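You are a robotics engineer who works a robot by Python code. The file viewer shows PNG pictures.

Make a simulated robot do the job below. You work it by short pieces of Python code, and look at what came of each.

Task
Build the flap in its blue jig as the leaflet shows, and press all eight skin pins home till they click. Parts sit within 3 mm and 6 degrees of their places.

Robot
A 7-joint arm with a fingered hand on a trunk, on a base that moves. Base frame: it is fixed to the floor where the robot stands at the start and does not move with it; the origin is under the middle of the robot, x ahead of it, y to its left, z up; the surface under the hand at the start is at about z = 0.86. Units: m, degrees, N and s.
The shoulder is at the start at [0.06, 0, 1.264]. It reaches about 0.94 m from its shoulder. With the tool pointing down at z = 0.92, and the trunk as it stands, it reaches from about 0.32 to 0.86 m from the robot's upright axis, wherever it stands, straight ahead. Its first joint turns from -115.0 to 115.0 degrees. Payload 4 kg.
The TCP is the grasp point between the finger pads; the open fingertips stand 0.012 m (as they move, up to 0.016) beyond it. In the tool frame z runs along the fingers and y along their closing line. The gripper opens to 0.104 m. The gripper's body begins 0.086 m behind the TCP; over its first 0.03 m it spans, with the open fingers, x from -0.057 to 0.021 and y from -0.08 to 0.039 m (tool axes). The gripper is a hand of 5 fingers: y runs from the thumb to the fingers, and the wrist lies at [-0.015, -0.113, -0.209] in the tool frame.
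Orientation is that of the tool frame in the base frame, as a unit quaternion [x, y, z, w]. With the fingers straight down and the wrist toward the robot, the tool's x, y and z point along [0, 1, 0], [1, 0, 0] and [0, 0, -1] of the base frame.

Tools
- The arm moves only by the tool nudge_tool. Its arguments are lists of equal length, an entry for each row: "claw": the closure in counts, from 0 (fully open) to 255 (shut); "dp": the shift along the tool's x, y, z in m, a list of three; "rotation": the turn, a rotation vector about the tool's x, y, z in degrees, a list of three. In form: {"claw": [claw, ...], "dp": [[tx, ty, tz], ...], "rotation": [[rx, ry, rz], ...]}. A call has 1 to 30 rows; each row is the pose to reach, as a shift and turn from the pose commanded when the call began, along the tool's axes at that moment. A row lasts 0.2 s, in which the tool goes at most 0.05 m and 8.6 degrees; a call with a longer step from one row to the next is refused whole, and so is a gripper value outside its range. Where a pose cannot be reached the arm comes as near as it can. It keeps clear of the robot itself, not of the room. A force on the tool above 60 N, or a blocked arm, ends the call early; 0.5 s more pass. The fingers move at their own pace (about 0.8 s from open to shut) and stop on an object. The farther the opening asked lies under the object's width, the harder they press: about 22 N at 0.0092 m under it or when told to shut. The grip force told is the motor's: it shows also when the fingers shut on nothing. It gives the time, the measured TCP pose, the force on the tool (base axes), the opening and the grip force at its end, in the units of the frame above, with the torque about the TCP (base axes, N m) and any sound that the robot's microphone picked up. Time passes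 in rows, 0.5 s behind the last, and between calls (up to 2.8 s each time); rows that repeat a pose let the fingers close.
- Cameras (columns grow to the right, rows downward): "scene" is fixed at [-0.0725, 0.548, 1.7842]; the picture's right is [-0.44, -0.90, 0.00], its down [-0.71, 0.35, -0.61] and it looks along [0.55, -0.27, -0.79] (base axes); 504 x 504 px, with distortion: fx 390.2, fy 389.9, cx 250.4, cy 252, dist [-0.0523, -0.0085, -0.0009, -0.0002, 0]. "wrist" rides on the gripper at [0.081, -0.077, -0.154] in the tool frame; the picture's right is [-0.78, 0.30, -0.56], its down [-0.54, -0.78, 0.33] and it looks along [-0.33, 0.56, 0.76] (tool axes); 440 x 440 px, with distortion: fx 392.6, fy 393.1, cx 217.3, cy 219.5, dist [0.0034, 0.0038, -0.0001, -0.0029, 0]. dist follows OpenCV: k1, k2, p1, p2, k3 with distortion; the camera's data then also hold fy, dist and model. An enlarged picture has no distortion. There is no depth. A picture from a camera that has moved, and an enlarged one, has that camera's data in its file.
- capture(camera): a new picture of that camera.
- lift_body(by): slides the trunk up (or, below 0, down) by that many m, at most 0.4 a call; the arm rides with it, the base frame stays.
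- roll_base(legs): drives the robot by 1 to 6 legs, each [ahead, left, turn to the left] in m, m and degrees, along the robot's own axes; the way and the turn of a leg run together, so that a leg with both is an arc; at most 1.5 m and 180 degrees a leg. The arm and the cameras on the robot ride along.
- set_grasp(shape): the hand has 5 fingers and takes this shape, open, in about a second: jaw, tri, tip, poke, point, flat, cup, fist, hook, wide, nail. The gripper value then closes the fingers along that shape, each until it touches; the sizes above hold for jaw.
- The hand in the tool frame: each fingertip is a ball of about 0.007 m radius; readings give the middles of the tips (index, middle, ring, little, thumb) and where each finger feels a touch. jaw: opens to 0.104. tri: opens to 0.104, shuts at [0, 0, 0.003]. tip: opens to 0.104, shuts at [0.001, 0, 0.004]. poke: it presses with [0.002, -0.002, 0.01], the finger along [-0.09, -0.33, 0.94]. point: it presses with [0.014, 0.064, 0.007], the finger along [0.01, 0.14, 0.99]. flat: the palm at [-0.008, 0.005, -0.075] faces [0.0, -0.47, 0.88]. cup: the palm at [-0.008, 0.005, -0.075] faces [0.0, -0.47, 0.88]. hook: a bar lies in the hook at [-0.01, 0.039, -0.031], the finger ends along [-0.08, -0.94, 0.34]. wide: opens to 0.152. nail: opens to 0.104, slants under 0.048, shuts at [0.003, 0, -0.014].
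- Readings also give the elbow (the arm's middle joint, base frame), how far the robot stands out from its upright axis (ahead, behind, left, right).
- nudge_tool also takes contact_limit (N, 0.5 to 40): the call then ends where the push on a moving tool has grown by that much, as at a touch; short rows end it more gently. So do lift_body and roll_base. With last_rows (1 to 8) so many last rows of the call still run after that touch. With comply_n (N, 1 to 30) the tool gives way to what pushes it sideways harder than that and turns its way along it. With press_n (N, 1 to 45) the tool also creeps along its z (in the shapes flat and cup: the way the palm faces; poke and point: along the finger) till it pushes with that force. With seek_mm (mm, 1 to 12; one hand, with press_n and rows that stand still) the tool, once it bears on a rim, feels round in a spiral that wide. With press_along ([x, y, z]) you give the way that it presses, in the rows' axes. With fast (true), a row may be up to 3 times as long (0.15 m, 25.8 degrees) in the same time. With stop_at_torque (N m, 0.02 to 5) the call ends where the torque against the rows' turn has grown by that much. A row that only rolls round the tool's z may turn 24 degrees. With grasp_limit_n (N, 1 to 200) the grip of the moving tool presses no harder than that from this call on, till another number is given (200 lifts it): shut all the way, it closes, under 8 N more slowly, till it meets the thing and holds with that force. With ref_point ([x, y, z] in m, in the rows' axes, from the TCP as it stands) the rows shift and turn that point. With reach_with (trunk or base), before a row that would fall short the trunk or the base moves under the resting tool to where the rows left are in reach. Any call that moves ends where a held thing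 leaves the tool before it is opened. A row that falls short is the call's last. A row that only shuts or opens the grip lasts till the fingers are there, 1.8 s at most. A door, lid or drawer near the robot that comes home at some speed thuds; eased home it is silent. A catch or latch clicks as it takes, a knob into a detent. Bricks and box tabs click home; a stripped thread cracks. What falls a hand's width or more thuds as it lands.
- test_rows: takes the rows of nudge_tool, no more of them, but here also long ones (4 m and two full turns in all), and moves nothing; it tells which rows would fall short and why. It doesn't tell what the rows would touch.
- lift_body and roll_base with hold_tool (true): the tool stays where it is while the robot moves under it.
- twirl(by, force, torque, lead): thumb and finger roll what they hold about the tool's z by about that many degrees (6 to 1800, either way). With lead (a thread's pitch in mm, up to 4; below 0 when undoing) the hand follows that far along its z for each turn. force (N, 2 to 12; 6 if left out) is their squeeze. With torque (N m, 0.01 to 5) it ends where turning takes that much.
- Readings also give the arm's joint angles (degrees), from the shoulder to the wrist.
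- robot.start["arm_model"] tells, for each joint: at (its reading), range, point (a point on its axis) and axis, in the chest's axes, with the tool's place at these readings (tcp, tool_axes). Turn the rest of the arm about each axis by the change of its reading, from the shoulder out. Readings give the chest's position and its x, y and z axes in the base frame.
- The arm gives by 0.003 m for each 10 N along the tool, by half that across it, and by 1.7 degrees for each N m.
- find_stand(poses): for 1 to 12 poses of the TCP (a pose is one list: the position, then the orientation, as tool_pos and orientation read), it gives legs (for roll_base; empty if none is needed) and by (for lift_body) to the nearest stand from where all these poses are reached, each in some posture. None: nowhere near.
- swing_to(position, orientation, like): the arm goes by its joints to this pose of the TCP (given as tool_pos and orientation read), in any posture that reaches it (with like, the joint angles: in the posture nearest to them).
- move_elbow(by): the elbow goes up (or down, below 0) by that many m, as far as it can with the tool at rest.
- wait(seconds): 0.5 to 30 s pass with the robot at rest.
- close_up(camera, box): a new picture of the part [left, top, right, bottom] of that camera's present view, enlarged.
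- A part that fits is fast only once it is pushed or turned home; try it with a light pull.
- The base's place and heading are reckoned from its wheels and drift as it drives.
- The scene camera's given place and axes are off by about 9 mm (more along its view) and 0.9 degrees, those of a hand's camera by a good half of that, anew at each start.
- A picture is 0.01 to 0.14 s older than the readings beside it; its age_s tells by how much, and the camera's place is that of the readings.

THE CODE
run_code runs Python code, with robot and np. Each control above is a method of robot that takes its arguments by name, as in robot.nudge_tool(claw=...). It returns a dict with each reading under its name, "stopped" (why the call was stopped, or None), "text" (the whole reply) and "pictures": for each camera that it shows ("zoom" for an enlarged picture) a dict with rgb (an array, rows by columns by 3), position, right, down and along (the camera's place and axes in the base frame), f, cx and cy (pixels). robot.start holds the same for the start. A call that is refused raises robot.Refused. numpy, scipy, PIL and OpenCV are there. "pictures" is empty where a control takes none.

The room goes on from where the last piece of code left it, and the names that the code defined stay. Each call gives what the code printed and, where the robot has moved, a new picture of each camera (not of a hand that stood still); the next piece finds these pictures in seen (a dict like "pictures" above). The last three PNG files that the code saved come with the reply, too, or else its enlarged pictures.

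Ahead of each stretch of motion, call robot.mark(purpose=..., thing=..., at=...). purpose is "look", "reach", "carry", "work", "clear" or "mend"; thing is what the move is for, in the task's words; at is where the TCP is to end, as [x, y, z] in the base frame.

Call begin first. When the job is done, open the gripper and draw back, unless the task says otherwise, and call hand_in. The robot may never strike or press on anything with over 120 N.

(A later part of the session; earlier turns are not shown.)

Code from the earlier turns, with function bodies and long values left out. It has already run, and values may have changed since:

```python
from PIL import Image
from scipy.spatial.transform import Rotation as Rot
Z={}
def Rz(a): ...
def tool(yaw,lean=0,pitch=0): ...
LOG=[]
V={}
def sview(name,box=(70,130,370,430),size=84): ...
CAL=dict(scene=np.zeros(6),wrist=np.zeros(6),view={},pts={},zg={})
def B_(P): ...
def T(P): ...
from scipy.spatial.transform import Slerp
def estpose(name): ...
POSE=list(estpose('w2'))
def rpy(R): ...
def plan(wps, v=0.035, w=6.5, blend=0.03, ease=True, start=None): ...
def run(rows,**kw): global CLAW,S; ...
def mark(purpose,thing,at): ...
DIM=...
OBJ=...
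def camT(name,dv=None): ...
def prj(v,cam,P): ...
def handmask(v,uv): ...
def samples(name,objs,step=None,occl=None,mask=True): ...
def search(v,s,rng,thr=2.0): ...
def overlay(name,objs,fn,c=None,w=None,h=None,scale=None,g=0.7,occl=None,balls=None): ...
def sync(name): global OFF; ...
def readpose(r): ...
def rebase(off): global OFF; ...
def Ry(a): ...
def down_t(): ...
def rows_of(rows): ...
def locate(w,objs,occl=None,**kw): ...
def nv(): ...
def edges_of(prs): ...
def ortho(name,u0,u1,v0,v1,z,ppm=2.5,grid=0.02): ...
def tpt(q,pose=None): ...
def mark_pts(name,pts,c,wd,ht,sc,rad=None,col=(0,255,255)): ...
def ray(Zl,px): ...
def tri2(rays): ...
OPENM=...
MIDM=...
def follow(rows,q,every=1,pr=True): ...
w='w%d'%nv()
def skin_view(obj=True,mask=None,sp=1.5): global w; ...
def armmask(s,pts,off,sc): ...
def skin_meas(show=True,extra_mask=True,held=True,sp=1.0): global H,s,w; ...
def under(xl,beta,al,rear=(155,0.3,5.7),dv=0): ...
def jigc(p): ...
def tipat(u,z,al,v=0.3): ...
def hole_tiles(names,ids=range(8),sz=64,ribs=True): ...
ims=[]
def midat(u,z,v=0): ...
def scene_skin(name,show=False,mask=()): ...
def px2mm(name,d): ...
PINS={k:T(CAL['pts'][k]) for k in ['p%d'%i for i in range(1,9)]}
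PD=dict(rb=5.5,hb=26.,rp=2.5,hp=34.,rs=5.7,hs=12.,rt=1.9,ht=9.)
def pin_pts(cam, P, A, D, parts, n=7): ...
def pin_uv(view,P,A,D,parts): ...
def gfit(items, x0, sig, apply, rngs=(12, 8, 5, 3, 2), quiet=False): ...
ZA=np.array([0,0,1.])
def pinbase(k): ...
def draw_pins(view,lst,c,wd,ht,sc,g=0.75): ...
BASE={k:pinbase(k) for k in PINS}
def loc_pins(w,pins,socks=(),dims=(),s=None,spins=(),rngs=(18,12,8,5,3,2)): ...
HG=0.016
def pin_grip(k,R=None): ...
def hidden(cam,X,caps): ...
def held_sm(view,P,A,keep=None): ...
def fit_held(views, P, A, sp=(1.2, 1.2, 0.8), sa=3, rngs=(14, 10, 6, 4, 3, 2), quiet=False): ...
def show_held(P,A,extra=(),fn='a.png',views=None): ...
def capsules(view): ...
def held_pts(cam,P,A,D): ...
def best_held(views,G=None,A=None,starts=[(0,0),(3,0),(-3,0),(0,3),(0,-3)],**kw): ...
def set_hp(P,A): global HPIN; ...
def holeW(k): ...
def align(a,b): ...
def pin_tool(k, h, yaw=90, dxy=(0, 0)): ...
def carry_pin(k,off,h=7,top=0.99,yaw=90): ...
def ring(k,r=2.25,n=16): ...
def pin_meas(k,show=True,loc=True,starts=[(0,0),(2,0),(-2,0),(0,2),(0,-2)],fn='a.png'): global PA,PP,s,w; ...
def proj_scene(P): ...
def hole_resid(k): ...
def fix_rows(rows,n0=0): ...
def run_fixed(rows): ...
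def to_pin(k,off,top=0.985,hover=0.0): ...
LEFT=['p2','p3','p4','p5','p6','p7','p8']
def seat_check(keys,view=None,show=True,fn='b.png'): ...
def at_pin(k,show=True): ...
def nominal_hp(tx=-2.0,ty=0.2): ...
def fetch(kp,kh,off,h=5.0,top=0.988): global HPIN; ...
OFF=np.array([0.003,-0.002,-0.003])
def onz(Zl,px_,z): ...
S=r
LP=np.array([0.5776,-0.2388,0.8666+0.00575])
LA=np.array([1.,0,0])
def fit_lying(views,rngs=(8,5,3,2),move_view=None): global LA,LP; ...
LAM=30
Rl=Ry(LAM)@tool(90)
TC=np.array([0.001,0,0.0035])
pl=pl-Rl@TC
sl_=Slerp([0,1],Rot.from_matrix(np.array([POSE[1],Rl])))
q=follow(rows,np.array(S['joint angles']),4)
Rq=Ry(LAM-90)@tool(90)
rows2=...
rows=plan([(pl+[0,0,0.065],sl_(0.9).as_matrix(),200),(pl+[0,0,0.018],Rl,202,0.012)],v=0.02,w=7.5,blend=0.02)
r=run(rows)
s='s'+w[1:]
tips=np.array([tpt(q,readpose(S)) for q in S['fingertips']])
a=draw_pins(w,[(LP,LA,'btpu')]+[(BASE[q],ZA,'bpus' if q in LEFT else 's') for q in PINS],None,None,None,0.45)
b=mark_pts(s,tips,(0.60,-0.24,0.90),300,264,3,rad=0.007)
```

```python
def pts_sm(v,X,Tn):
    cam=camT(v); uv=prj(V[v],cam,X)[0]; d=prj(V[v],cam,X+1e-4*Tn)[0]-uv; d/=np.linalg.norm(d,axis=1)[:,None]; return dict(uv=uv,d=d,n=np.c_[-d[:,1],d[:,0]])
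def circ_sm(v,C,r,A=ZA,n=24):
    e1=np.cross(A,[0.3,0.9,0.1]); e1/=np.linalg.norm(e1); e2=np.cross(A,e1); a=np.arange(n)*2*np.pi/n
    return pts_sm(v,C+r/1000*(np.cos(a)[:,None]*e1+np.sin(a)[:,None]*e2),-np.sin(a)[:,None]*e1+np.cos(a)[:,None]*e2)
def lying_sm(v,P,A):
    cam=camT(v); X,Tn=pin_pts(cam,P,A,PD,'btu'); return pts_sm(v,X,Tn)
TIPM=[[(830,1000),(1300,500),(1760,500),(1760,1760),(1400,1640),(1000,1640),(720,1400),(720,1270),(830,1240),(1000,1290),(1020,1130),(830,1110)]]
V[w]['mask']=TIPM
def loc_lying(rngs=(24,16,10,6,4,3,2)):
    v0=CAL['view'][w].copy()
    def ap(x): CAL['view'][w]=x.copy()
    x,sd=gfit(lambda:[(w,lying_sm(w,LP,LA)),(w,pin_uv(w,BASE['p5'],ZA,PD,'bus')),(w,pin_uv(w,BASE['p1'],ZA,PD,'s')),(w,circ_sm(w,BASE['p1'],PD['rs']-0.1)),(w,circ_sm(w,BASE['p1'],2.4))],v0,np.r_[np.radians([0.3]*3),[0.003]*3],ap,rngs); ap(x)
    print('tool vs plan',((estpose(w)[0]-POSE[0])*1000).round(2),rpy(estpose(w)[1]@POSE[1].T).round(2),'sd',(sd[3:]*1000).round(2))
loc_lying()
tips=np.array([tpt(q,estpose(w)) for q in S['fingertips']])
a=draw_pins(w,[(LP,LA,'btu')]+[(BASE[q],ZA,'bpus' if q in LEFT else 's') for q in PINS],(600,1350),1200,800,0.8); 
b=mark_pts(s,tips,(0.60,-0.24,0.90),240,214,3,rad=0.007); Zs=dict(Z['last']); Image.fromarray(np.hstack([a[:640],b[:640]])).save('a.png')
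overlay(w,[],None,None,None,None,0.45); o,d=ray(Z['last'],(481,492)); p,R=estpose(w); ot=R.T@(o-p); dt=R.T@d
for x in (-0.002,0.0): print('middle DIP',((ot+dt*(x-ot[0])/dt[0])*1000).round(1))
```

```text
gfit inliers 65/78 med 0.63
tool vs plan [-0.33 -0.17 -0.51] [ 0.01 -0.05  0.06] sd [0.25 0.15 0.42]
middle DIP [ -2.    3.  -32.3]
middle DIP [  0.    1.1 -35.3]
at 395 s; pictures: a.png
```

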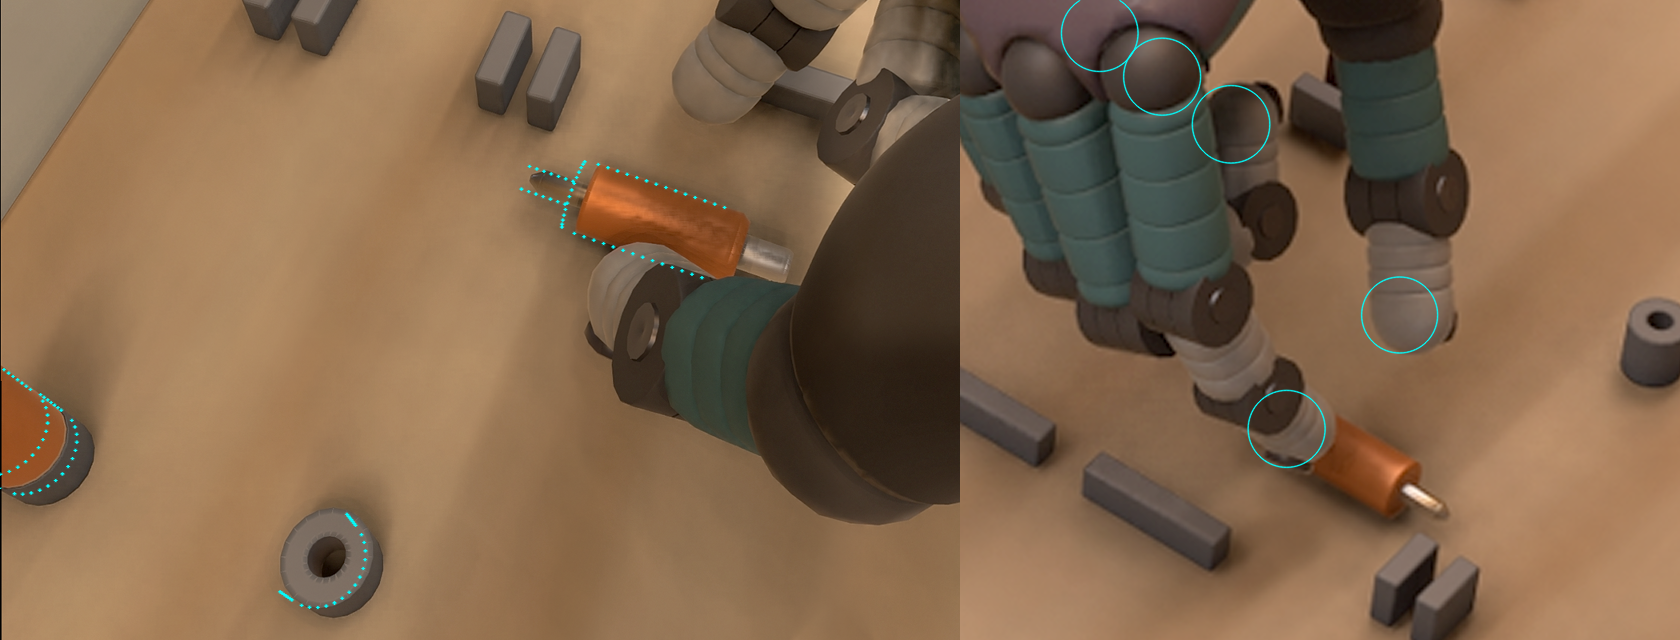

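```python
def multi_loc(w,items,offs,rngs=(10,6,4,3,2),sr=0.3):
    v0=CAL['view'][w].copy(); best=None
    def ap(x): CAL['view'][w]=x.copy()
    for o_ in offs:
        x0=v0+np.r_[0,0,0,B_(np.array(o_)/1000)-B_(np.zeros(3))]
        x,sd=gfit(items,x0,np.r_[np.radians([sr]*3),[0.003]*3],ap,rngs,quiet=True); ap(x); n=0; g=0
        for v,sm in items():
            uv=sm['uv']; ok=(uv>12).all(1)&(uv[:,0]<V[v]['rgb'].shape[1]-12)&(uv[:,1]<V[v]['rgb'].shape[0]-12)&~handmask(V[v],uv); off,wt=search(V[v],sm,2,1.5); n+=ok.sum(); g+=(ok*(abs(off)<1)*wt).sum()
        if best is None or g/n>best[0]: best=(g/n,x,sd)
    ap(best[1]); print('score %.2f'%best[0],'tool vs plan',((estpose(w)[0]-POSE[0])*1000).round(2),rpy(estpose(w)[1]@POSE[1].T).round(2),'sd',(best[2][3:]*1000).round(2))
def ly_items(): return [(w,lying_sm(w,LP,LA)),(w,pin_uv(w,BASE['p5'],ZA,PD,'bus')),(w,pin_uv(w,BASE['p1'],ZA,PD,'s')),(w,circ_sm(w,BASE['p1'],PD['rs']-0.1)),(w,circ_sm(w,BASE['p1'],2.4))]
multi_loc(w,ly_items,[(a_,b_,0) for a_ in (-3,-2,-1,0) for b_ in (-1,0,1)])
tips=np.array([tpt(q,estpose(w)) for q in S['fingertips']])
a=draw_pins(w,[(LP,LA,'btu')]+[(BASE[q],ZA,'bpus' if q in LEFT else 's') for q in PINS],(600,1350),1200,800,0.8); 
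b=mark_pts(s,tips,(0.60,-0.24,0.90),240,214,3,rad=0.007); Image.fromarray(np.hstack([a[:640],b[:640]])).save('a.png')
```

```text
score 0.75 tool vs plan [-3.22  0.21 -1.31] [-0.13  0.01 -0.04] sd [0.12 0.07 0.24]
at 395 s; pictures: a.png
```

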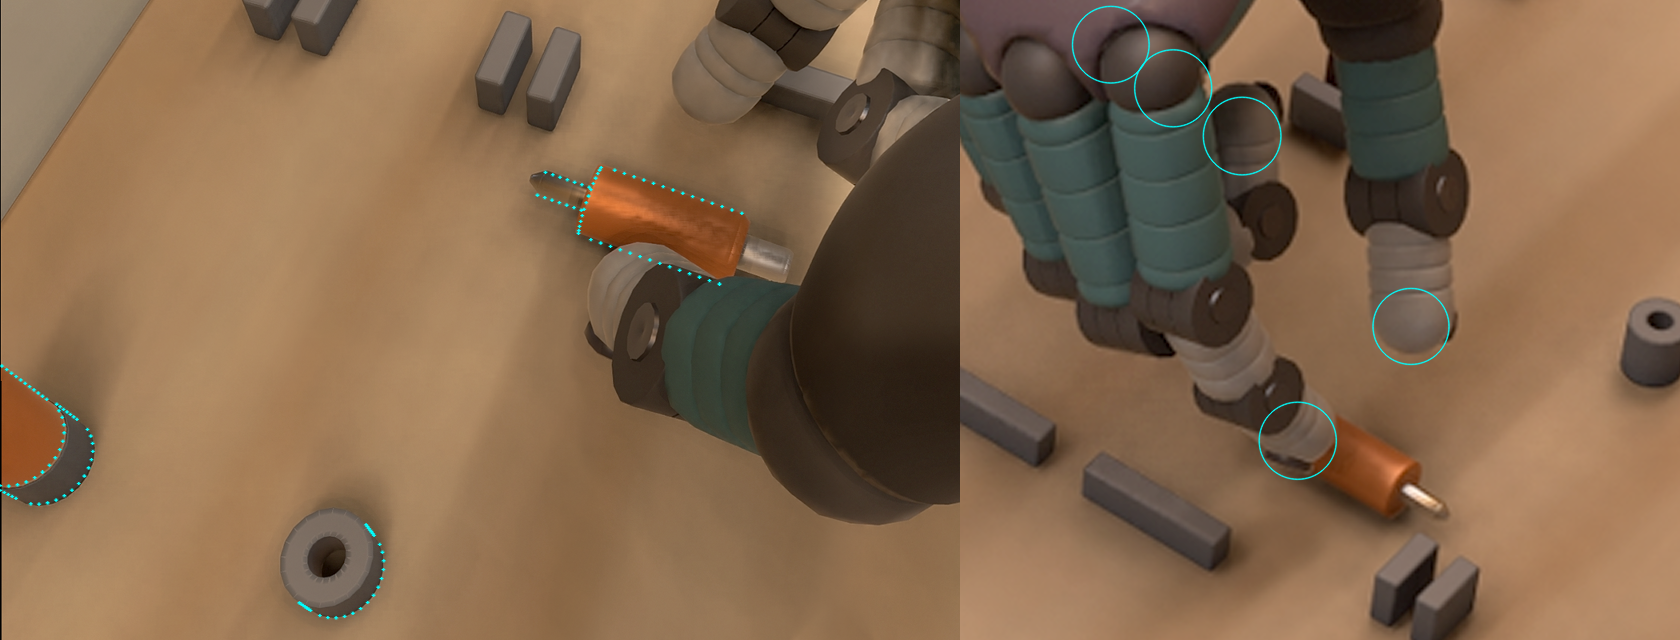

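```python
sync(w); OFFL=OFF.copy(); TC=np.array([-0.0002,-0.0004,0.0036])
pl=LP+LA*HG; pl[2]=0.8666+0.0085; pl=pl-Rl@TC
rows=plan([(pl+[0,0,0.006],Rl,206),(pl,Rl,209,0.003)],v=0.006,blend=0.003); print(len(rows))
r=run(rows)
skin_view(mask=TIPM); s='s'+w[1:]; sview(s,(262,170,352,260),size=45); V[s]['mask']=[]
multi_loc(w,ly_items,[(a_,b_,0) for a_ in (-1,0,1) for b_ in (-1,0,1)])
tips=np.array([tpt(q,estpose(w)) for q in S['fingertips']]); print('tips rel pin',((tips[[0,4]]-LP)*1000).round(1))
a=draw_pins(w,[(LP,LA,'btu')]+[(BASE[q],ZA,'bpus' if q in LEFT else 's') for q in PINS],(600,1350),1200,800,0.8); 
b=mark_pts(s,tips,(0.595,-0.24,0.88),180,160,4,rad=0.007); Image.fromarray(np.hstack([a[:640],b[:640]])).save('a.png')
```

```text
5
t 396.2 | stopped: None | read-est mm [ 0.1 -0.2  0.6] deg [ 0.1   0.16 -0.23] | at [ 0.595  -0.2386  0.8783] | F [ 0.   0.3 -0.3] M [-0.01 -0.    0.03] | open 0.0194 grip 0.1
    fingertips: [[0.0, 0.017, 0.0041], [-0.0082, -0.0037, -0.0471], [-0.0242, -0.0068, -0.0546], [-0.0371, -0.0081, -0.0626], [-0.0004, -0.0182, 0.0031]] | joint angles: [41.2, 83.6, 32.7, 41.3, -10.1, 100.2, -102.1] | joints allow a turn about the tool's z of: [240.0, -10.0]
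score 0.80 tool vs plan [ 0.6   0.49 -0.88] [-0.19  0.03  0.01] sd [0.12 0.04 0.18]
tips rel pin [[ 16.2  17.9   1.5]
 [ 17.  -17.3   2.3]]
at 396 s; pictures: scene, wrist, a.png
```

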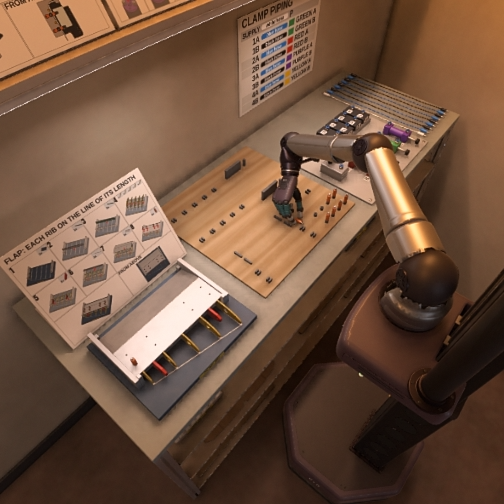

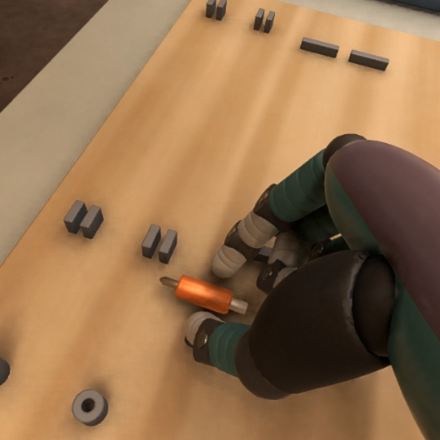

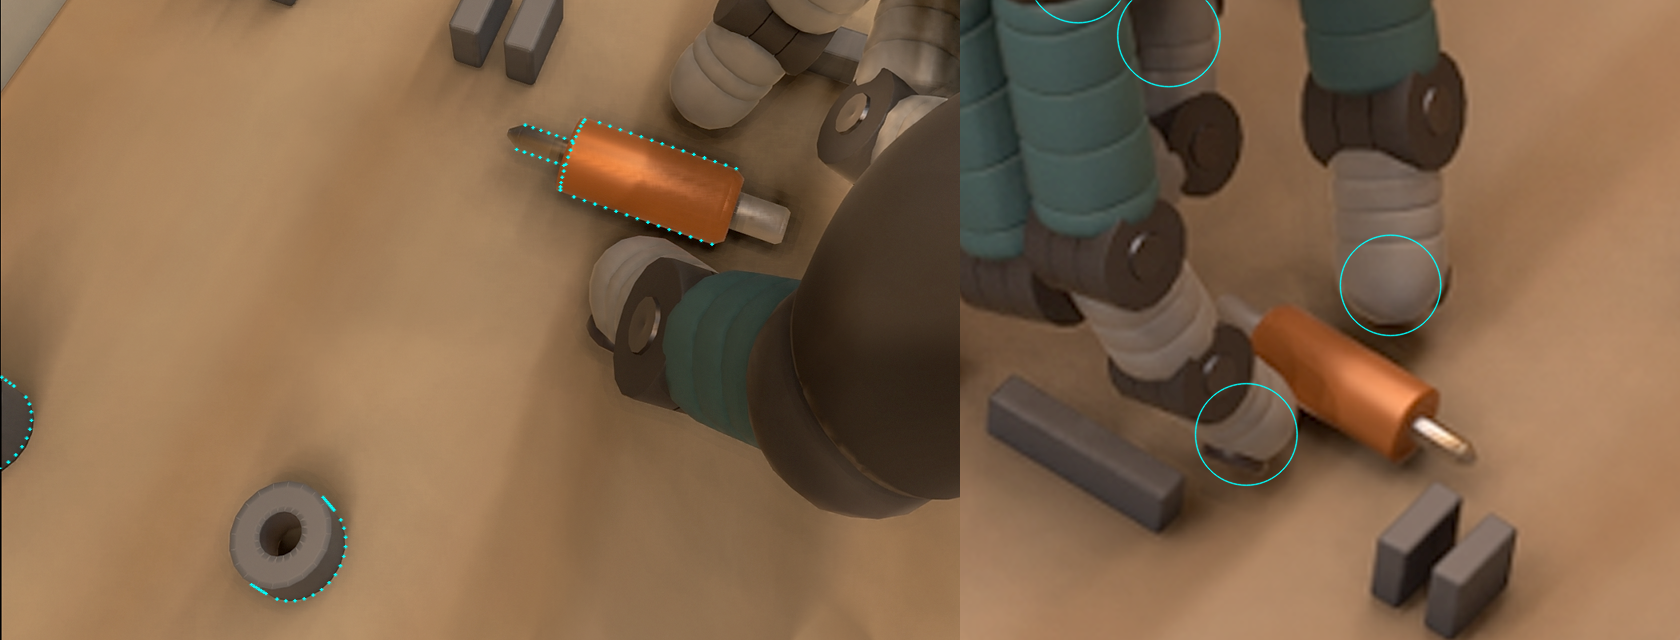

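```python
sync(w)
pc=POSE[0]+[-0.0005,-0.0003,0]
r=run([(pc,POSE[1],209)]*2,press_n=1.5,press_along=down_t())
r=run([(POSE[0],POSE[1],255)]*4,press_n=1.2,press_along=down_t(),grasp_limit_n=7)
p0,Rt=POSE[0].copy(),POSE[1].copy(); print('touch',S.get('touch'))
r=run([(p0+[0,0,z/1000],Rt,255) for z in (3,8,14,20)])
skin_view(mask=TIPM); s='s'+w[1:]; sview(s,(262,170,352,260),size=45); V[s]['mask']=[]
P_=LP+[0,0,0.018]
a=draw_pins(w,[(P_,LA,'btu')],(880,1160),480,360,2); b=draw_pins(s,[(P_,LA,'btu')],P_+LA*0.012,130,144,5); Image.fromarray(np.hstack([a,b])).save('a.png')
```

```text
t 397.1 | stopped: None | read-est mm [0. 0. 0.] deg [0. 0. 0.] | at [ 0.5954 -0.2389  0.8765] | F [ 0.5 -0.3  1.5] M [-0.03  0.    0.02] | open 0.0194 grip 0.2
    fingertips: [[0.0, 0.017, 0.0041], [-0.0082, -0.0037, -0.0471], [-0.0242, -0.0068, -0.0546], [-0.0371, -0.0081, -0.0626], [-0.0004, -0.0182, 0.0031]] | touch: [-, -, -, -, [-0.0059, -0.0199, 0.0121]] | joint angles: [41.3, 83.5, 32.7, 41.6, -10.1, 100.0, -102.1] | joints allow a turn about the tool's z of: [240.0, -10.0]
t 399.0 | stopped: None | read-est mm [0. 0. 0.] deg [0. 0. 0.] | at [ 0.5955 -0.2389  0.8768] | F [-0.2 -0.9  2.4] M [-0.03  0.03 -0.02] | open 0.0041 grip 4.4
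    mean force: [0.07, -0.46, 1.58] | fingertips: [[0.0022, 0.0077, 0.0041], [-0.0081, -0.0033, -0.0537], [-0.0248, -0.0063, -0.0605], [-0.0361, -0.007, -0.0668], [0.0, -0.0119, 0.0033]] | touch: [[0.0005, 0.0046, 0.0059], -, -, -, [-0.0016, -0.0059, 0.006]] | joint angles: [41.3, 83.6, 32.7, 41.4, -10.1, 100.1, -102.1] | joints allow a turn about the tool's z of: [240.0, -10.0]
touch [[0.0005, 0.0046, 0.0059], None, None, None, [-0.0016, -0.0059, 0.006]]
t 400.4 | stopped: stopped in row 4: the held thing left the tool; the commanded pose is now the measured one | read-est mm [0. 0. 0.] deg [0. 0. 0.] | at [ 0.5956 -0.2389  0.8893] | F [-0.4 -0.2  0.4] M [-0.03 -0.02  0.03] | open 0.0001 grip 5.0
    fingertips: [[0.0011, 0.0044, 0.0026], [-0.0085, -0.0028, -0.0566], [-0.0248, -0.0055, -0.0635], [-0.0361, -0.0071, -0.0689], [0.0002, -0.0059, 0.0026]] | joint angles: [41.6, 82.0, 32.8, 42.4, -9.7, 100.7, -101.7] | joints allow a turn about the tool's z of: [240.0, -10.0] | stopped in row 4: the held thing left the tool; the commanded pose is now the measured one
at 400 s; pictures: scene, wrist, a.png
```

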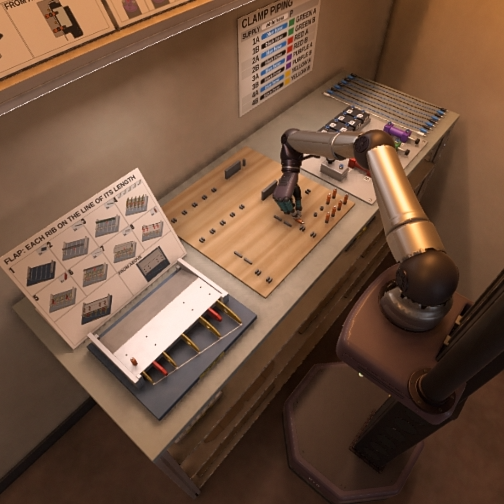

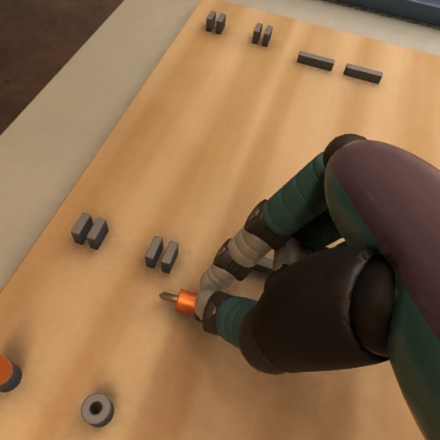

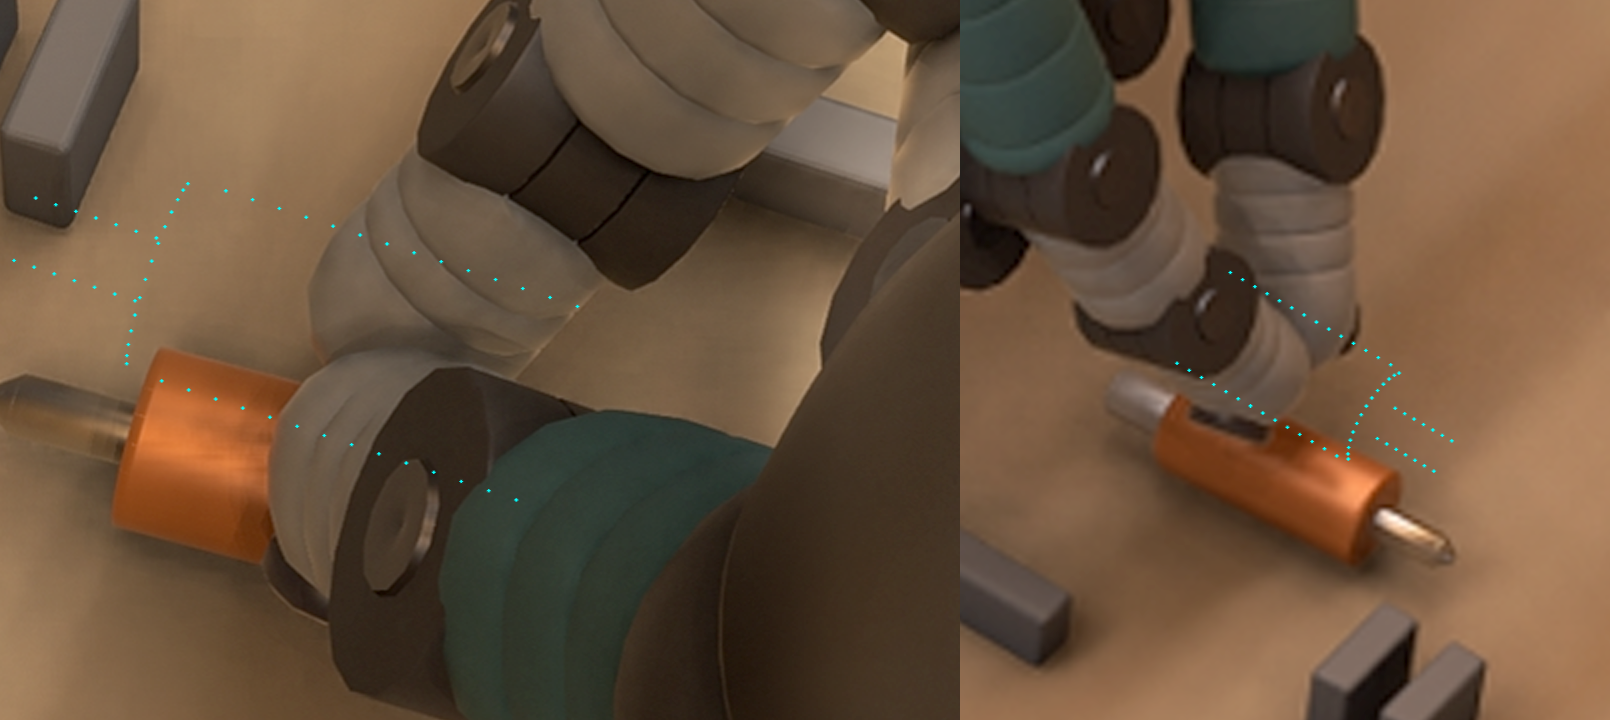

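```python
for L in LOG:
    St=L['S']
    if St['shape']=='nail':
        mm=lambda q:None if q is None else np.round(np.array(q)*1000,1).tolist()
        print(St['clock'],'claw',L['target'][2],'open',St['opening'],'grip',St['grip_force'],'z',St['tool_pos'][2],'Fz',St['force'][2],[mm(St['fingertips'][i]) for i in (0,1,4)],[mm(t) for t in St.get('touch',[]) if t is not None],L['kw'].keys(),St['stopped'])
nv_=[k for k in V if V[k]['S']['shape']=='nail']; print(nv_)
LP=np.array([0.5774,-0.2389,0.8724]); fit_lying([s],rngs=(12,8,5,3,2))
ims=[]
for k in nv_:
    if V[k]['cam']=='wrist': ims.append(overlay(k,[],None,(950,1130),560,560,0.9))
    else:
        p=T(V[k]['S']['tool_pos']); ims.append(overlay(k,[],None,p+[0.002,0,0.005],168,168,3))
ims=[i[:500,:500] for i in ims][:6]
while len(ims)%3: ims.append(np.zeros_like(ims[0]))
Image.fromarray(np.vstack([np.hstack(ims[i:i+3]) for i in range(0,len(ims),3)])).save('a.png')
```

```text
206.4 claw 214 open 0.0197 grip 1.4 z 0.8918 Fz -0.8 [[3.5, 15.1, -13.6], [-7.9, -3.3, -47.6], [2.1, -17.6, -14.8]] [] dict_keys([]) None
207.8 claw 222 open 0.0137 grip 0.1 z 0.867 Fz -1.0 [[3.2, 14.5, -13.3], [-8.8, -4.3, -49.1], [2.8, -15.2, -15.1]] [] dict_keys([]) None
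209.0 claw 222 open 0.0142 grip 0.1 z 0.862 Fz 3.6 [[3.2, 14.5, -13.3], [-8.8, -4.3, -49.1], [2.8, -15.2, -15.1]] [[5.9, 16.4, -7.2], [0.7, -12.9, -6.5]] dict_keys(['press_n']) None
209.9 claw 255 open 0.0049 grip 5.6 z 0.8629 Fz 2.6 [[3.6, 8.1, -13.3], [-8.8, -4.3, -49.1], [2.9, -12.8, -14.6]] [[5.7, 9.8, -7.8]] dict_keys(['press_n', 'grasp_limit_n']) None
211.0 claw 255 open 0.0031 grip 10.1 z 0.8628 Fz 3.1 [[4.8, 7.4, -13.9], [-7.9, -3.0, -57.7], [3.0, -9.9, -15.4]] [[3.0, 4.1, -10.5], [0.7, -4.1, -11.5]] dict_keys(['press_n', 'grasp_limit_n']) None
212.1 claw 255 open 0.0016 grip 10.1 z 0.8765 Fz -0.1 [[4.8, 7.4, -13.9], [-9.5, -2.6, -58.7], [2.6, -10.2, -15.3]] [[0.1, 1.0, -7.4], [-0.9, -5.0, -7.9]] dict_keys([]) None
214.2 claw 150 open 0.0419 grip 0.1 z 0.9262 Fz 0.6 [[0.9, 27.3, -12.6], [-8.9, -4.4, -47.2], [0.4, -30.0, -14.1]] [] dict_keys([]) None
Traceback (most recent call last):
  File "code253", line 6, in <module>
    nv_=[k for k in V if V[k]['S']['shape']=='nail']; print(nv_)
                         ~~~~^^^^^
KeyError: 'S'
at 400 s; pictures: none, as the robot has not moved
```

```python
nv_=[k for k in V if 'S' in V[k] and V[k]['S'].get('shape')=='nail']; print(nv_,[V[k]['S']['clock'] for k in nv_])
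LP=np.array([0.5774,-0.2389,0.8724]); V[s]['mask']=[]; fit_lying([s],rngs=(12,8,5,3,2))
ims=[]
for k in nv_:
    if V[k]['cam']=='wrist': ims.append(overlay(k,[],None,(1000,1130),560,560,0.9))
    else:
        p=T(V[k]['S']['tool_pos']); ims.append(overlay(k,[],None,p+[0.002,0,0.015],168,168,3))
ims=[i[:500,:500] for i in ims][:9]
while len(ims)%3: ims.append(np.zeros_like(ims[0]))
Image.fromarray(np.vstack([np.hstack(ims[i:i+3]) for i in range(0,len(ims),3)])).save('a.png')
```

```text
['w78', 's78', 'w79', 's79', 'w80', 'w81', 's81', 'w82', 's82', 'w83', 's83'] [204.5, 204.5, 206.4, 206.4, 207.8, 209.9, 209.9, 211.0, 211.0, 212.1, 212.1]
gfit inliers 45/47 med 0.49
lying pin [ 0.577  -0.2388  0.8724] 1.4
at 400 s; pictures: a.png
```

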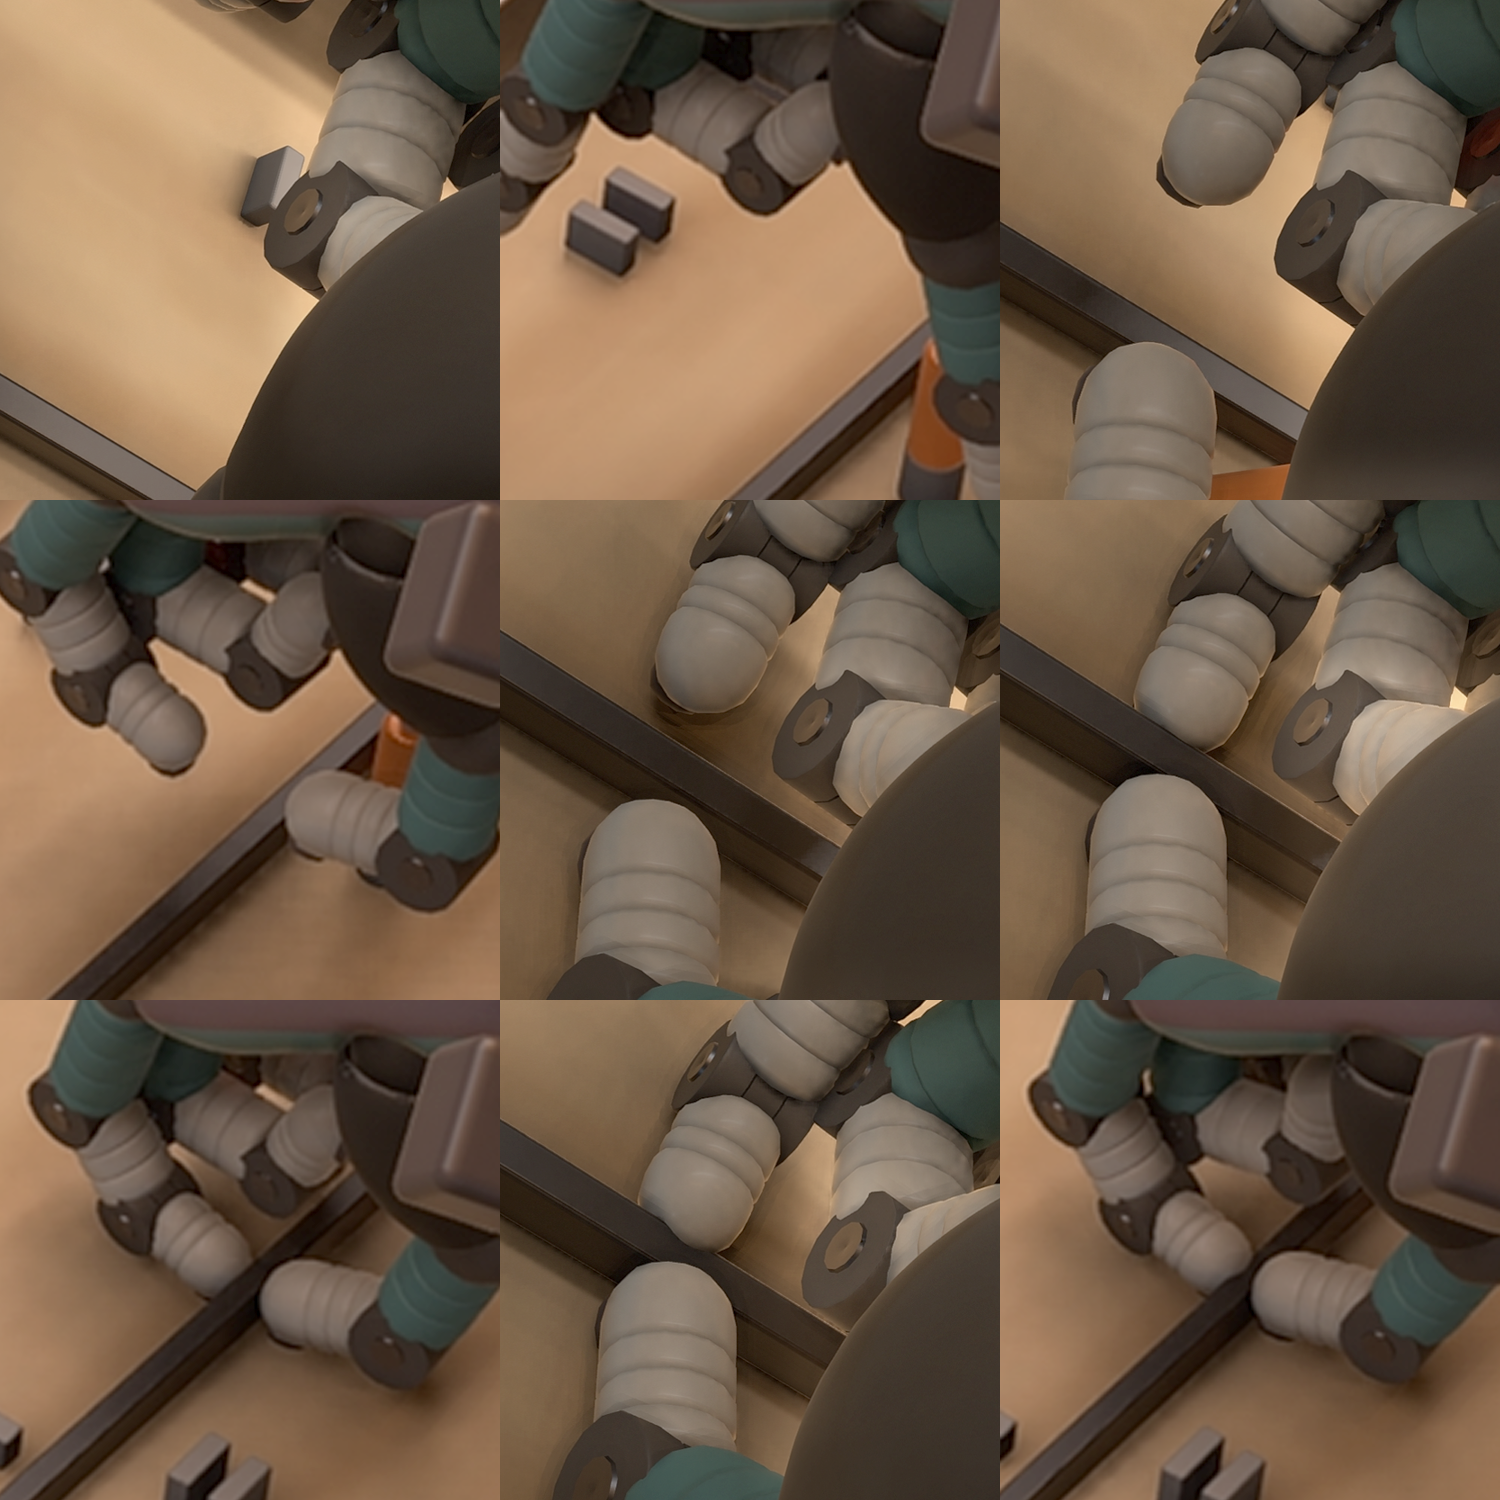

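```python
sview('sT',(130,230,330,470),size=100); V['sT']['mask']=[]
im=ortho('sT',0.38,0.62,-0.32,0.58,0.862,ppm=1.6); Image.fromarray(im).save('a.png')
# camera body in an earlier scene picture
k='s140'; p,R=estpose('w140'); cam=camT('w140'); Cc=cam[0]; Rc=cam[1]
box_=np.array([Cc+Rc@np.array([a,b,c])/1000 for a in (-14,14) for b in (-14,14) for c in (-22,0)])
a=mark_pts(k,box_,Cc,150,150,4)
k='s126'; cam=camT('w126'); Cc=cam[0]; Rc=cam[1]
b=mark_pts(k,np.array([Cc+Rc@np.array([a,b,c])/1000 for a in (-14,14) for b in (-14,14) for c in (-22,0)]),Cc,200,200,3)
a2=overlay('w79',[],None,(1000,1130),900,900,0.6667); Zw=dict(Z['last']); p=estpose('w79')[0]; b2=overlay('s79',[],None,p+[0,0,0.015],200,200,3); Zs=dict(Z['last'])
Image.fromarray(np.vstack([np.hstack([a,b]),np.hstack([a2[:600,:600],b2])])).save('b.png')
```

```text
at 400 s; pictures: a.png, b.png
```

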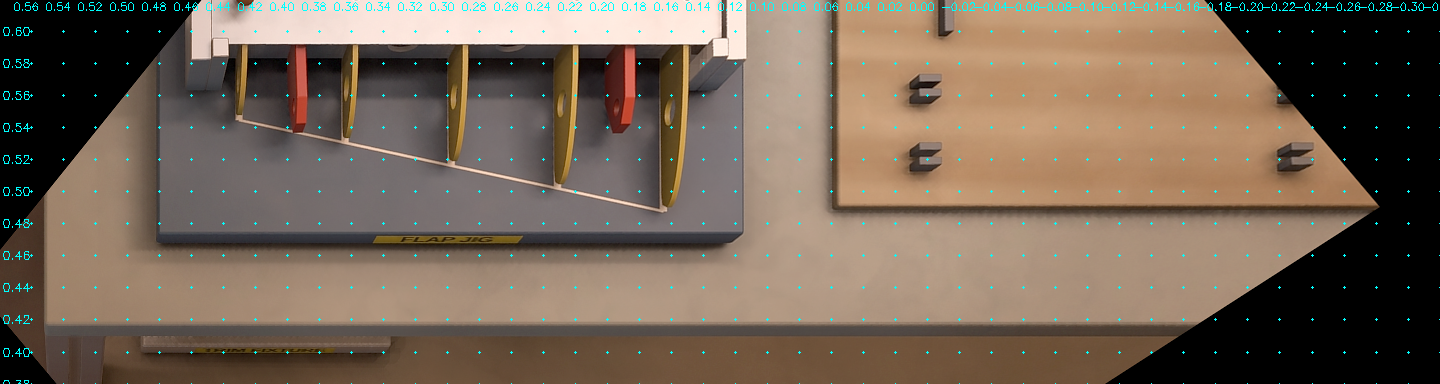

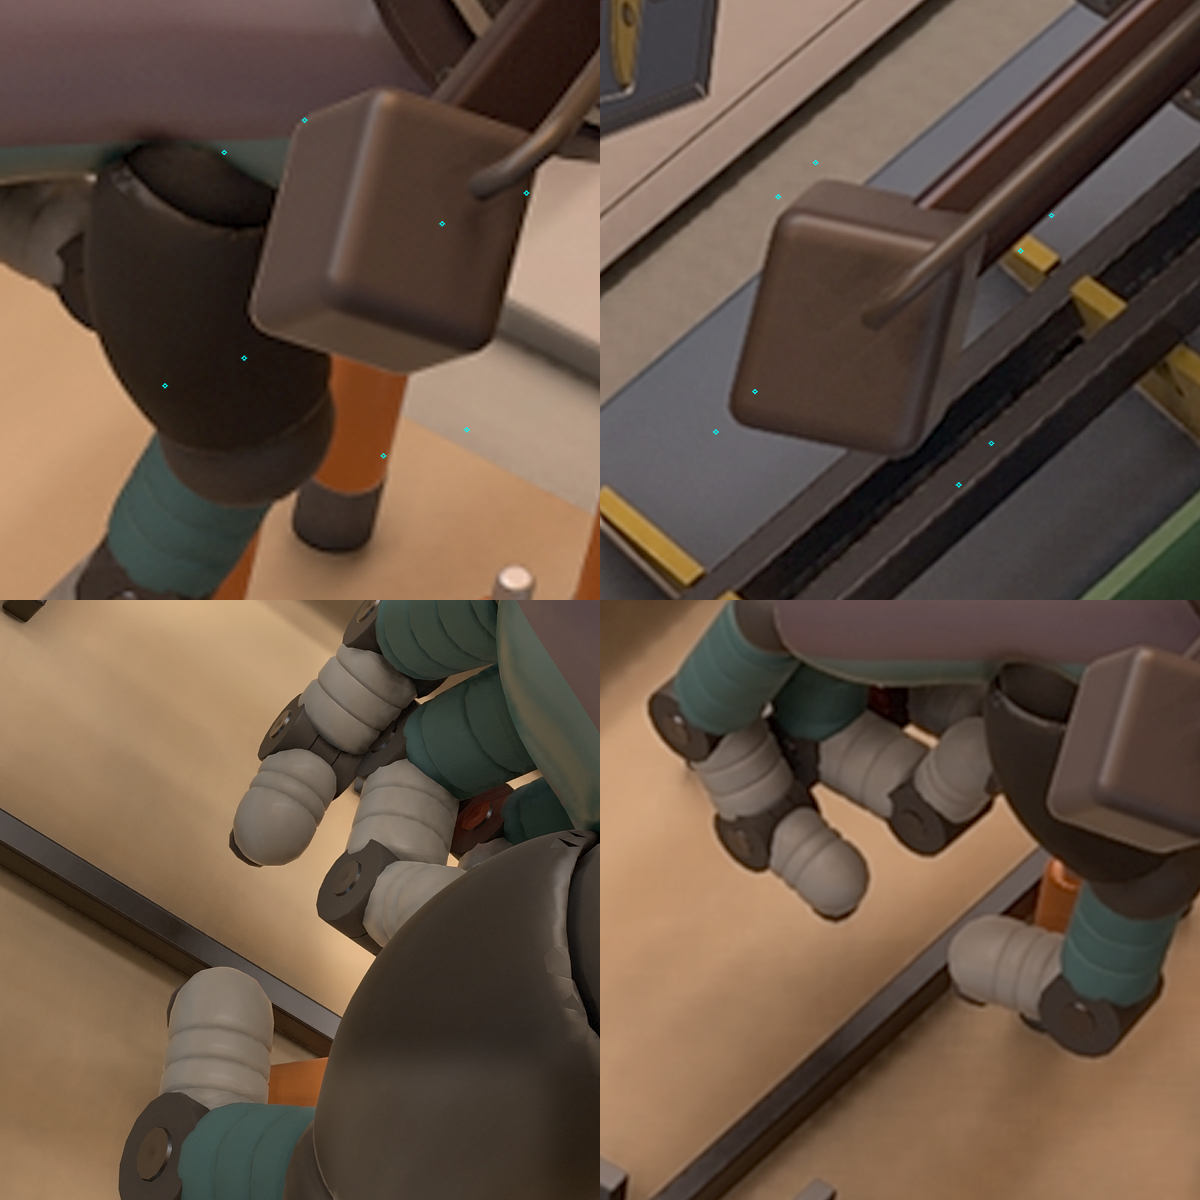

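```python
p,R=estpose('w79')
for nm,pw,ps in [('index DIP',(281,127),(137,246)),('thumb IP',(153,552),(476,422)),('middle DIP',(345,278),(315,223)),('index tip',(275,226),(230,280)),('thumb tip',(220,415),(385,353))]:
    X,e=tri2([ray(Zw,pw),ray(Zs,ps)]); print(nm,(R.T@(X-p)*1000).round(1),np.round(e,1))
print(np.array(V['w79']['S']['fingertips'])*1000)
cam=camT('w79'); CB=np.array([R.T@(cam[0]+cam[1]@np.array([a,b,c])/1000-p) for a in (-12,12) for b in (-14,14) for c in (-28,-2)]); print((CB*1000).round(0))
NP=np.array([0.003,-0.001,-0.0125])
for lp in (72,76,80,84,90):
  for yw in (0,15,28):
    Rq=Rz(-yw)@Ry(-lp)@tool(90); tcp=holeW(1)+[0,0,0.017]-Rq@NP; C=CB@Rq.T+tcp
    d=np.array([np.hypot(max(0.417-c[0],0),max(c[2]-0.862,0)) if (c[0]<0.417 or c[2]>0.862) else -1 for c in C]); print(lp,yw,'cam',C.mean(0).round(3),'clear %.0f'%(d.min()*1000),end=' | ')
  print()
```

```text
index DIP [  8.5  31.8 -15.5] [0.5 0.5]
thumb IP [  6.9 -42.7 -18.9] [0.2 0.2]
middle DIP [  0.9  -0.1 -36.3] [0.1 0.1]
index tip [  2.3  15.  -13.3] [0.6 0.6]
thumb tip [  3.8 -20.7 -18.9] [0.2 0.2]
[[  3.5  15.1 -13.6]
 [ -7.9  -3.3 -47.6]
 [-24.8  -7.3 -56. ]
 [-36.   -8.3 -62.2]
 [  2.1 -17.6 -14.8]]
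[[ 104.  -82. -170.]
 [  96.  -68. -150.]
 [  89. -104. -160.]
 [  80.  -90. -140.]
 [  85.  -75. -183.]
 [  77.  -61. -163.]
 [  70.  -97. -174.]
 [  62.  -82. -154.]]
72 0 cam [0.428 0.157 0.905] clear 25 | 72 15 cam [0.413 0.203 0.905] clear 27 | 72 28 cam [0.41  0.244 0.905] clear 27 | 
76 0 cam [0.431 0.157 0.893] clear 13 | 76 15 cam [0.415 0.202 0.893] clear 16 | 76 28 cam [0.412 0.243 0.893] clear 16 | 
80 0 cam [0.434 0.157 0.882] clear 1 | 80 15 cam [0.419 0.201 0.882] clear 5 | 80 28 cam [0.415 0.242 0.882] clear 5 | 
84 0 cam [0.438 0.157 0.871] clear -1000 | 84 15 cam [0.423 0.2   0.871] clear -1000 | 84 28 cam [0.418 0.24  0.871] clear -1000 | 
90 0 cam [0.446 0.157 0.855] clear -1000 | 90 15 cam [0.43  0.198 0.855] clear -1000 | 90 28 cam [0.425 0.236 0.855] clear -1000 |
at 400 s; pictures: none, as the robot has not moved
```

```python
p0,Rt=POSE[0].copy(),POSE[1].copy(); print(p0)
pd=np.array([0.5935,-0.2384,0.8778])
mark('mend','dropped skin pin',pd+[0,-0.018,0])
rows=[(p0+[0,0,0.0],Rt,232),(p0+[-0.001,0.0003,-0.003],Rt,221),(pd+[0,0,0.004],Rt,221),(pd,Rt,221)]
rows+=[(pd+[0,-d/1000,0],Rt,221) for d in (1.5,4.5,8,11.5,14.5,16.5,17.5,18)]
r=run(rows)
rows=plan([(pd+[0,-0.0172,0.016],Rt,221,0.006),(np.array([0.596,-0.255,0.925]),tool(90),221)],v=0.012,w=6,blend=0.008); print(len(rows))
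r=run(rows)
r=robot.set_grasp(shape='nail'); S=r; CLAW=0; print(r['fingertips'])
s='s%d'%nv(); sview(s,(262,170,352,260),size=45); V[s]['mask']=[]
Image.fromarray(draw_pins(s,[(LP+[0,-0.016,0],LA,'btu')],LP+[0.012,-0.016,0.01],260,220,3.5)).save('a.png')
```

```text
[ 0.5956 -0.2389  0.8893]
t 403.7 | stopped: None | read-est mm [-1.  -0.9  0. ] deg [0. 0. 0.] | at [ 0.5935 -0.2564  0.8778] | F [-0.   0.2  0.6] M [0.02 0.04 0.02] | open 0.0163 grip 0.0
    fingertips: [[0.0012, 0.0137, 0.0038], [-0.008, -0.0038, -0.047], [-0.0248, -0.0072, -0.0551], [-0.0362, -0.0076, -0.0621], [0.0001, -0.015, 0.003]] | joint angles: [41.6, 84.7, 32.0, 38.0, -10.4, 102.5, -103.8] | joints allow a turn about the tool's z of: [240.0, -10.0]
9
t 406.2 | stopped: None | read-est mm [-0.8 -1.3 -1.3] deg [-0.09  0.14  0.09] | at [ 0.596 -0.255  0.925] | F [-0.4  0.5  0.2] M [-0.05 -0.01  0.01] | open 0.0163 grip 0.0
    fingertips: [[0.0012, 0.0137, 0.0038], [-0.008, -0.0038, -0.047], [-0.0248, -0.0072, -0.0551], [-0.0362, -0.0076, -0.0621], [0.0001, -0.015, 0.003]] | joint angles: [59.5, 66.1, 41.4, 71.5, -7.3, 72.3, -119.2] | joints allow a turn about the tool's z of: [360.0, -90.0]
[[0.0002, 0.0596, 0.0017], [-0.008, -0.0038, -0.047], [-0.0248, -0.0072, -0.0551], [-0.0362, -0.0076, -0.0621], [0.0002, -0.0575, 0.002]]
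at 408 s; pictures: scene, wrist, a.png
```

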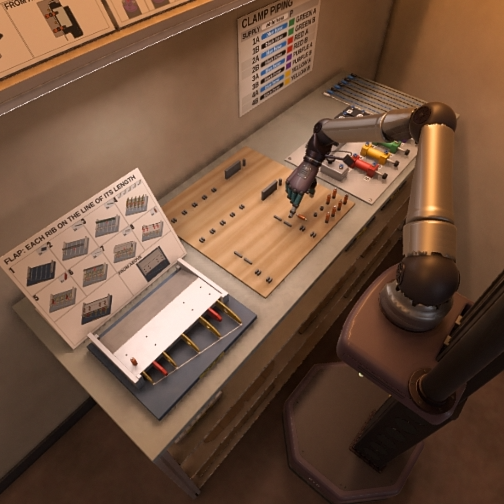

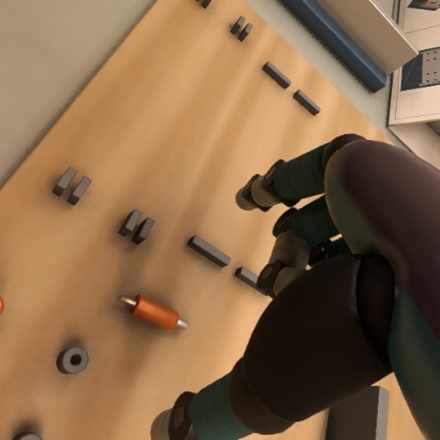

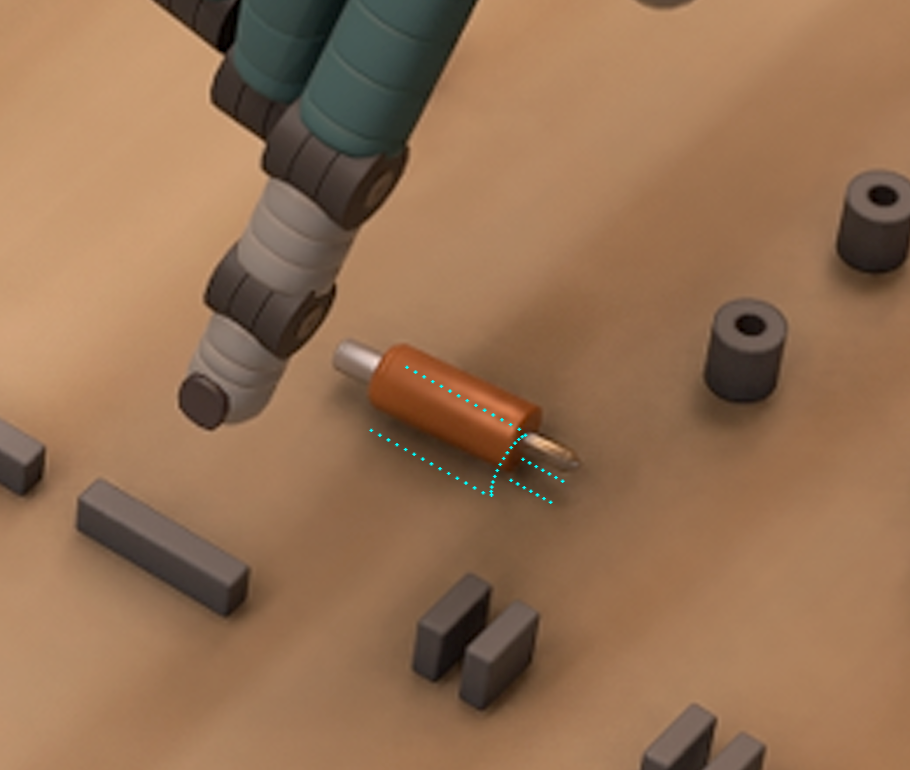

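```python
LP=np.array([0.577,-0.260,0.8724]); LA=np.array([1.,0,0])
def fit_ly(v,rngs=(16,10,6,4,3,2)):
    global LP,LA
    P0,A0=LP.copy(),LA.copy(); st={}
    def ap(x): st['P']=P0+[x[0],x[1],0]; st['A']=Rz(np.degrees(x[2]))@A0
    x,sd=gfit(lambda:[(q,lying_sm(q,st['P'],st['A'])) for q in v],np.zeros(3),[0.002,0.002,0.08],ap,rngs); ap(x); LP,LA=st['P'],st['A']; print('lying pin',LP.round(4),np.degrees(np.arctan2(LA[1],LA[0])).round(1))
fit_ly([s])
skin_view(mask=[[(1000,640),(1300,500),(1760,500),(1760,1760),(580,1760),(620,1580),(900,1420),(1040,1180),(920,800)]])
def blk_sm(v,k): return samples(v,[k])[k]
def ly_items(): return [(w,lying_sm(w,LP,LA)),(w,pin_uv(w,BASE['p1'],ZA,PD,'s')),(w,circ_sm(w,BASE['p1'],PD['rs']-0.1)),(w,circ_sm(w,BASE['p1'],2.4))]
locate(w,['bA','bB'],sp=2,sr=0.3); 
v0=CAL['view'][w].copy(); EB={k:samples(w,[k])[k] for k in ('bA','bB')}
def blk_fixed(k):
    o=OBJ[k]; E=edges_of(o['fn'](DIM))@o['R'].T+o['p']; e=EB[k]; t=e['t'][:,None]; d=E[e['ei'],1]-E[e['ei'],0]
    return pts_sm(w,E[e['ei'],0]*(1-t)+E[e['ei'],1]*t,d/np.linalg.norm(d,axis=1)[:,None])
multi_loc(w,lambda:ly_items()+[(w,blk_fixed('bA')),(w,blk_fixed('bB'))],[(a_,b_,0) for a_ in (-1,0,1) for b_ in (-1,0,1)])
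fit_ly([w,s],rngs=(5,3,2))
tips=np.array([tpt(q,estpose(w)) for q in S['fingertips']])
a=draw_pins(w,[(LP,LA,'btu')]+[(BASE[q],ZA,'bpus' if q in LEFT else 's') for q in PINS],(600,1250),1200,800,0.8); 
b=mark_pts(s,tips,LP+[0.012,0.02,0.02],240,214,3,rad=0.007); Image.fromarray(np.hstack([a[:640],b[:640]])).save('a.png')
```

```text
gfit inliers 49/49 med 0.40
lying pin [ 0.5767 -0.2607  0.8724] 2.6
w155/bA 67/69 0.22  w155/bB 33/37 0.25
w155 corr [ 2.2 -0.1 -2.5] [-0.02  0.13 -0.03] sd [0.7  1.18 1.58]
 score 0.96 tool vs plan mm [ 1.39 -0.48  2.28] deg [-0.09  0.15 -0.  ]
score 0.71 tool vs plan [ 0.74 -0.71  2.22] [ 0.1  -0.04 -0.16] sd [0.2  0.1  0.33]
gfit inliers 90/98 med 0.48
lying pin [ 0.5765 -0.261   0.8724] 5.2
at 411 s; pictures: a.png
```

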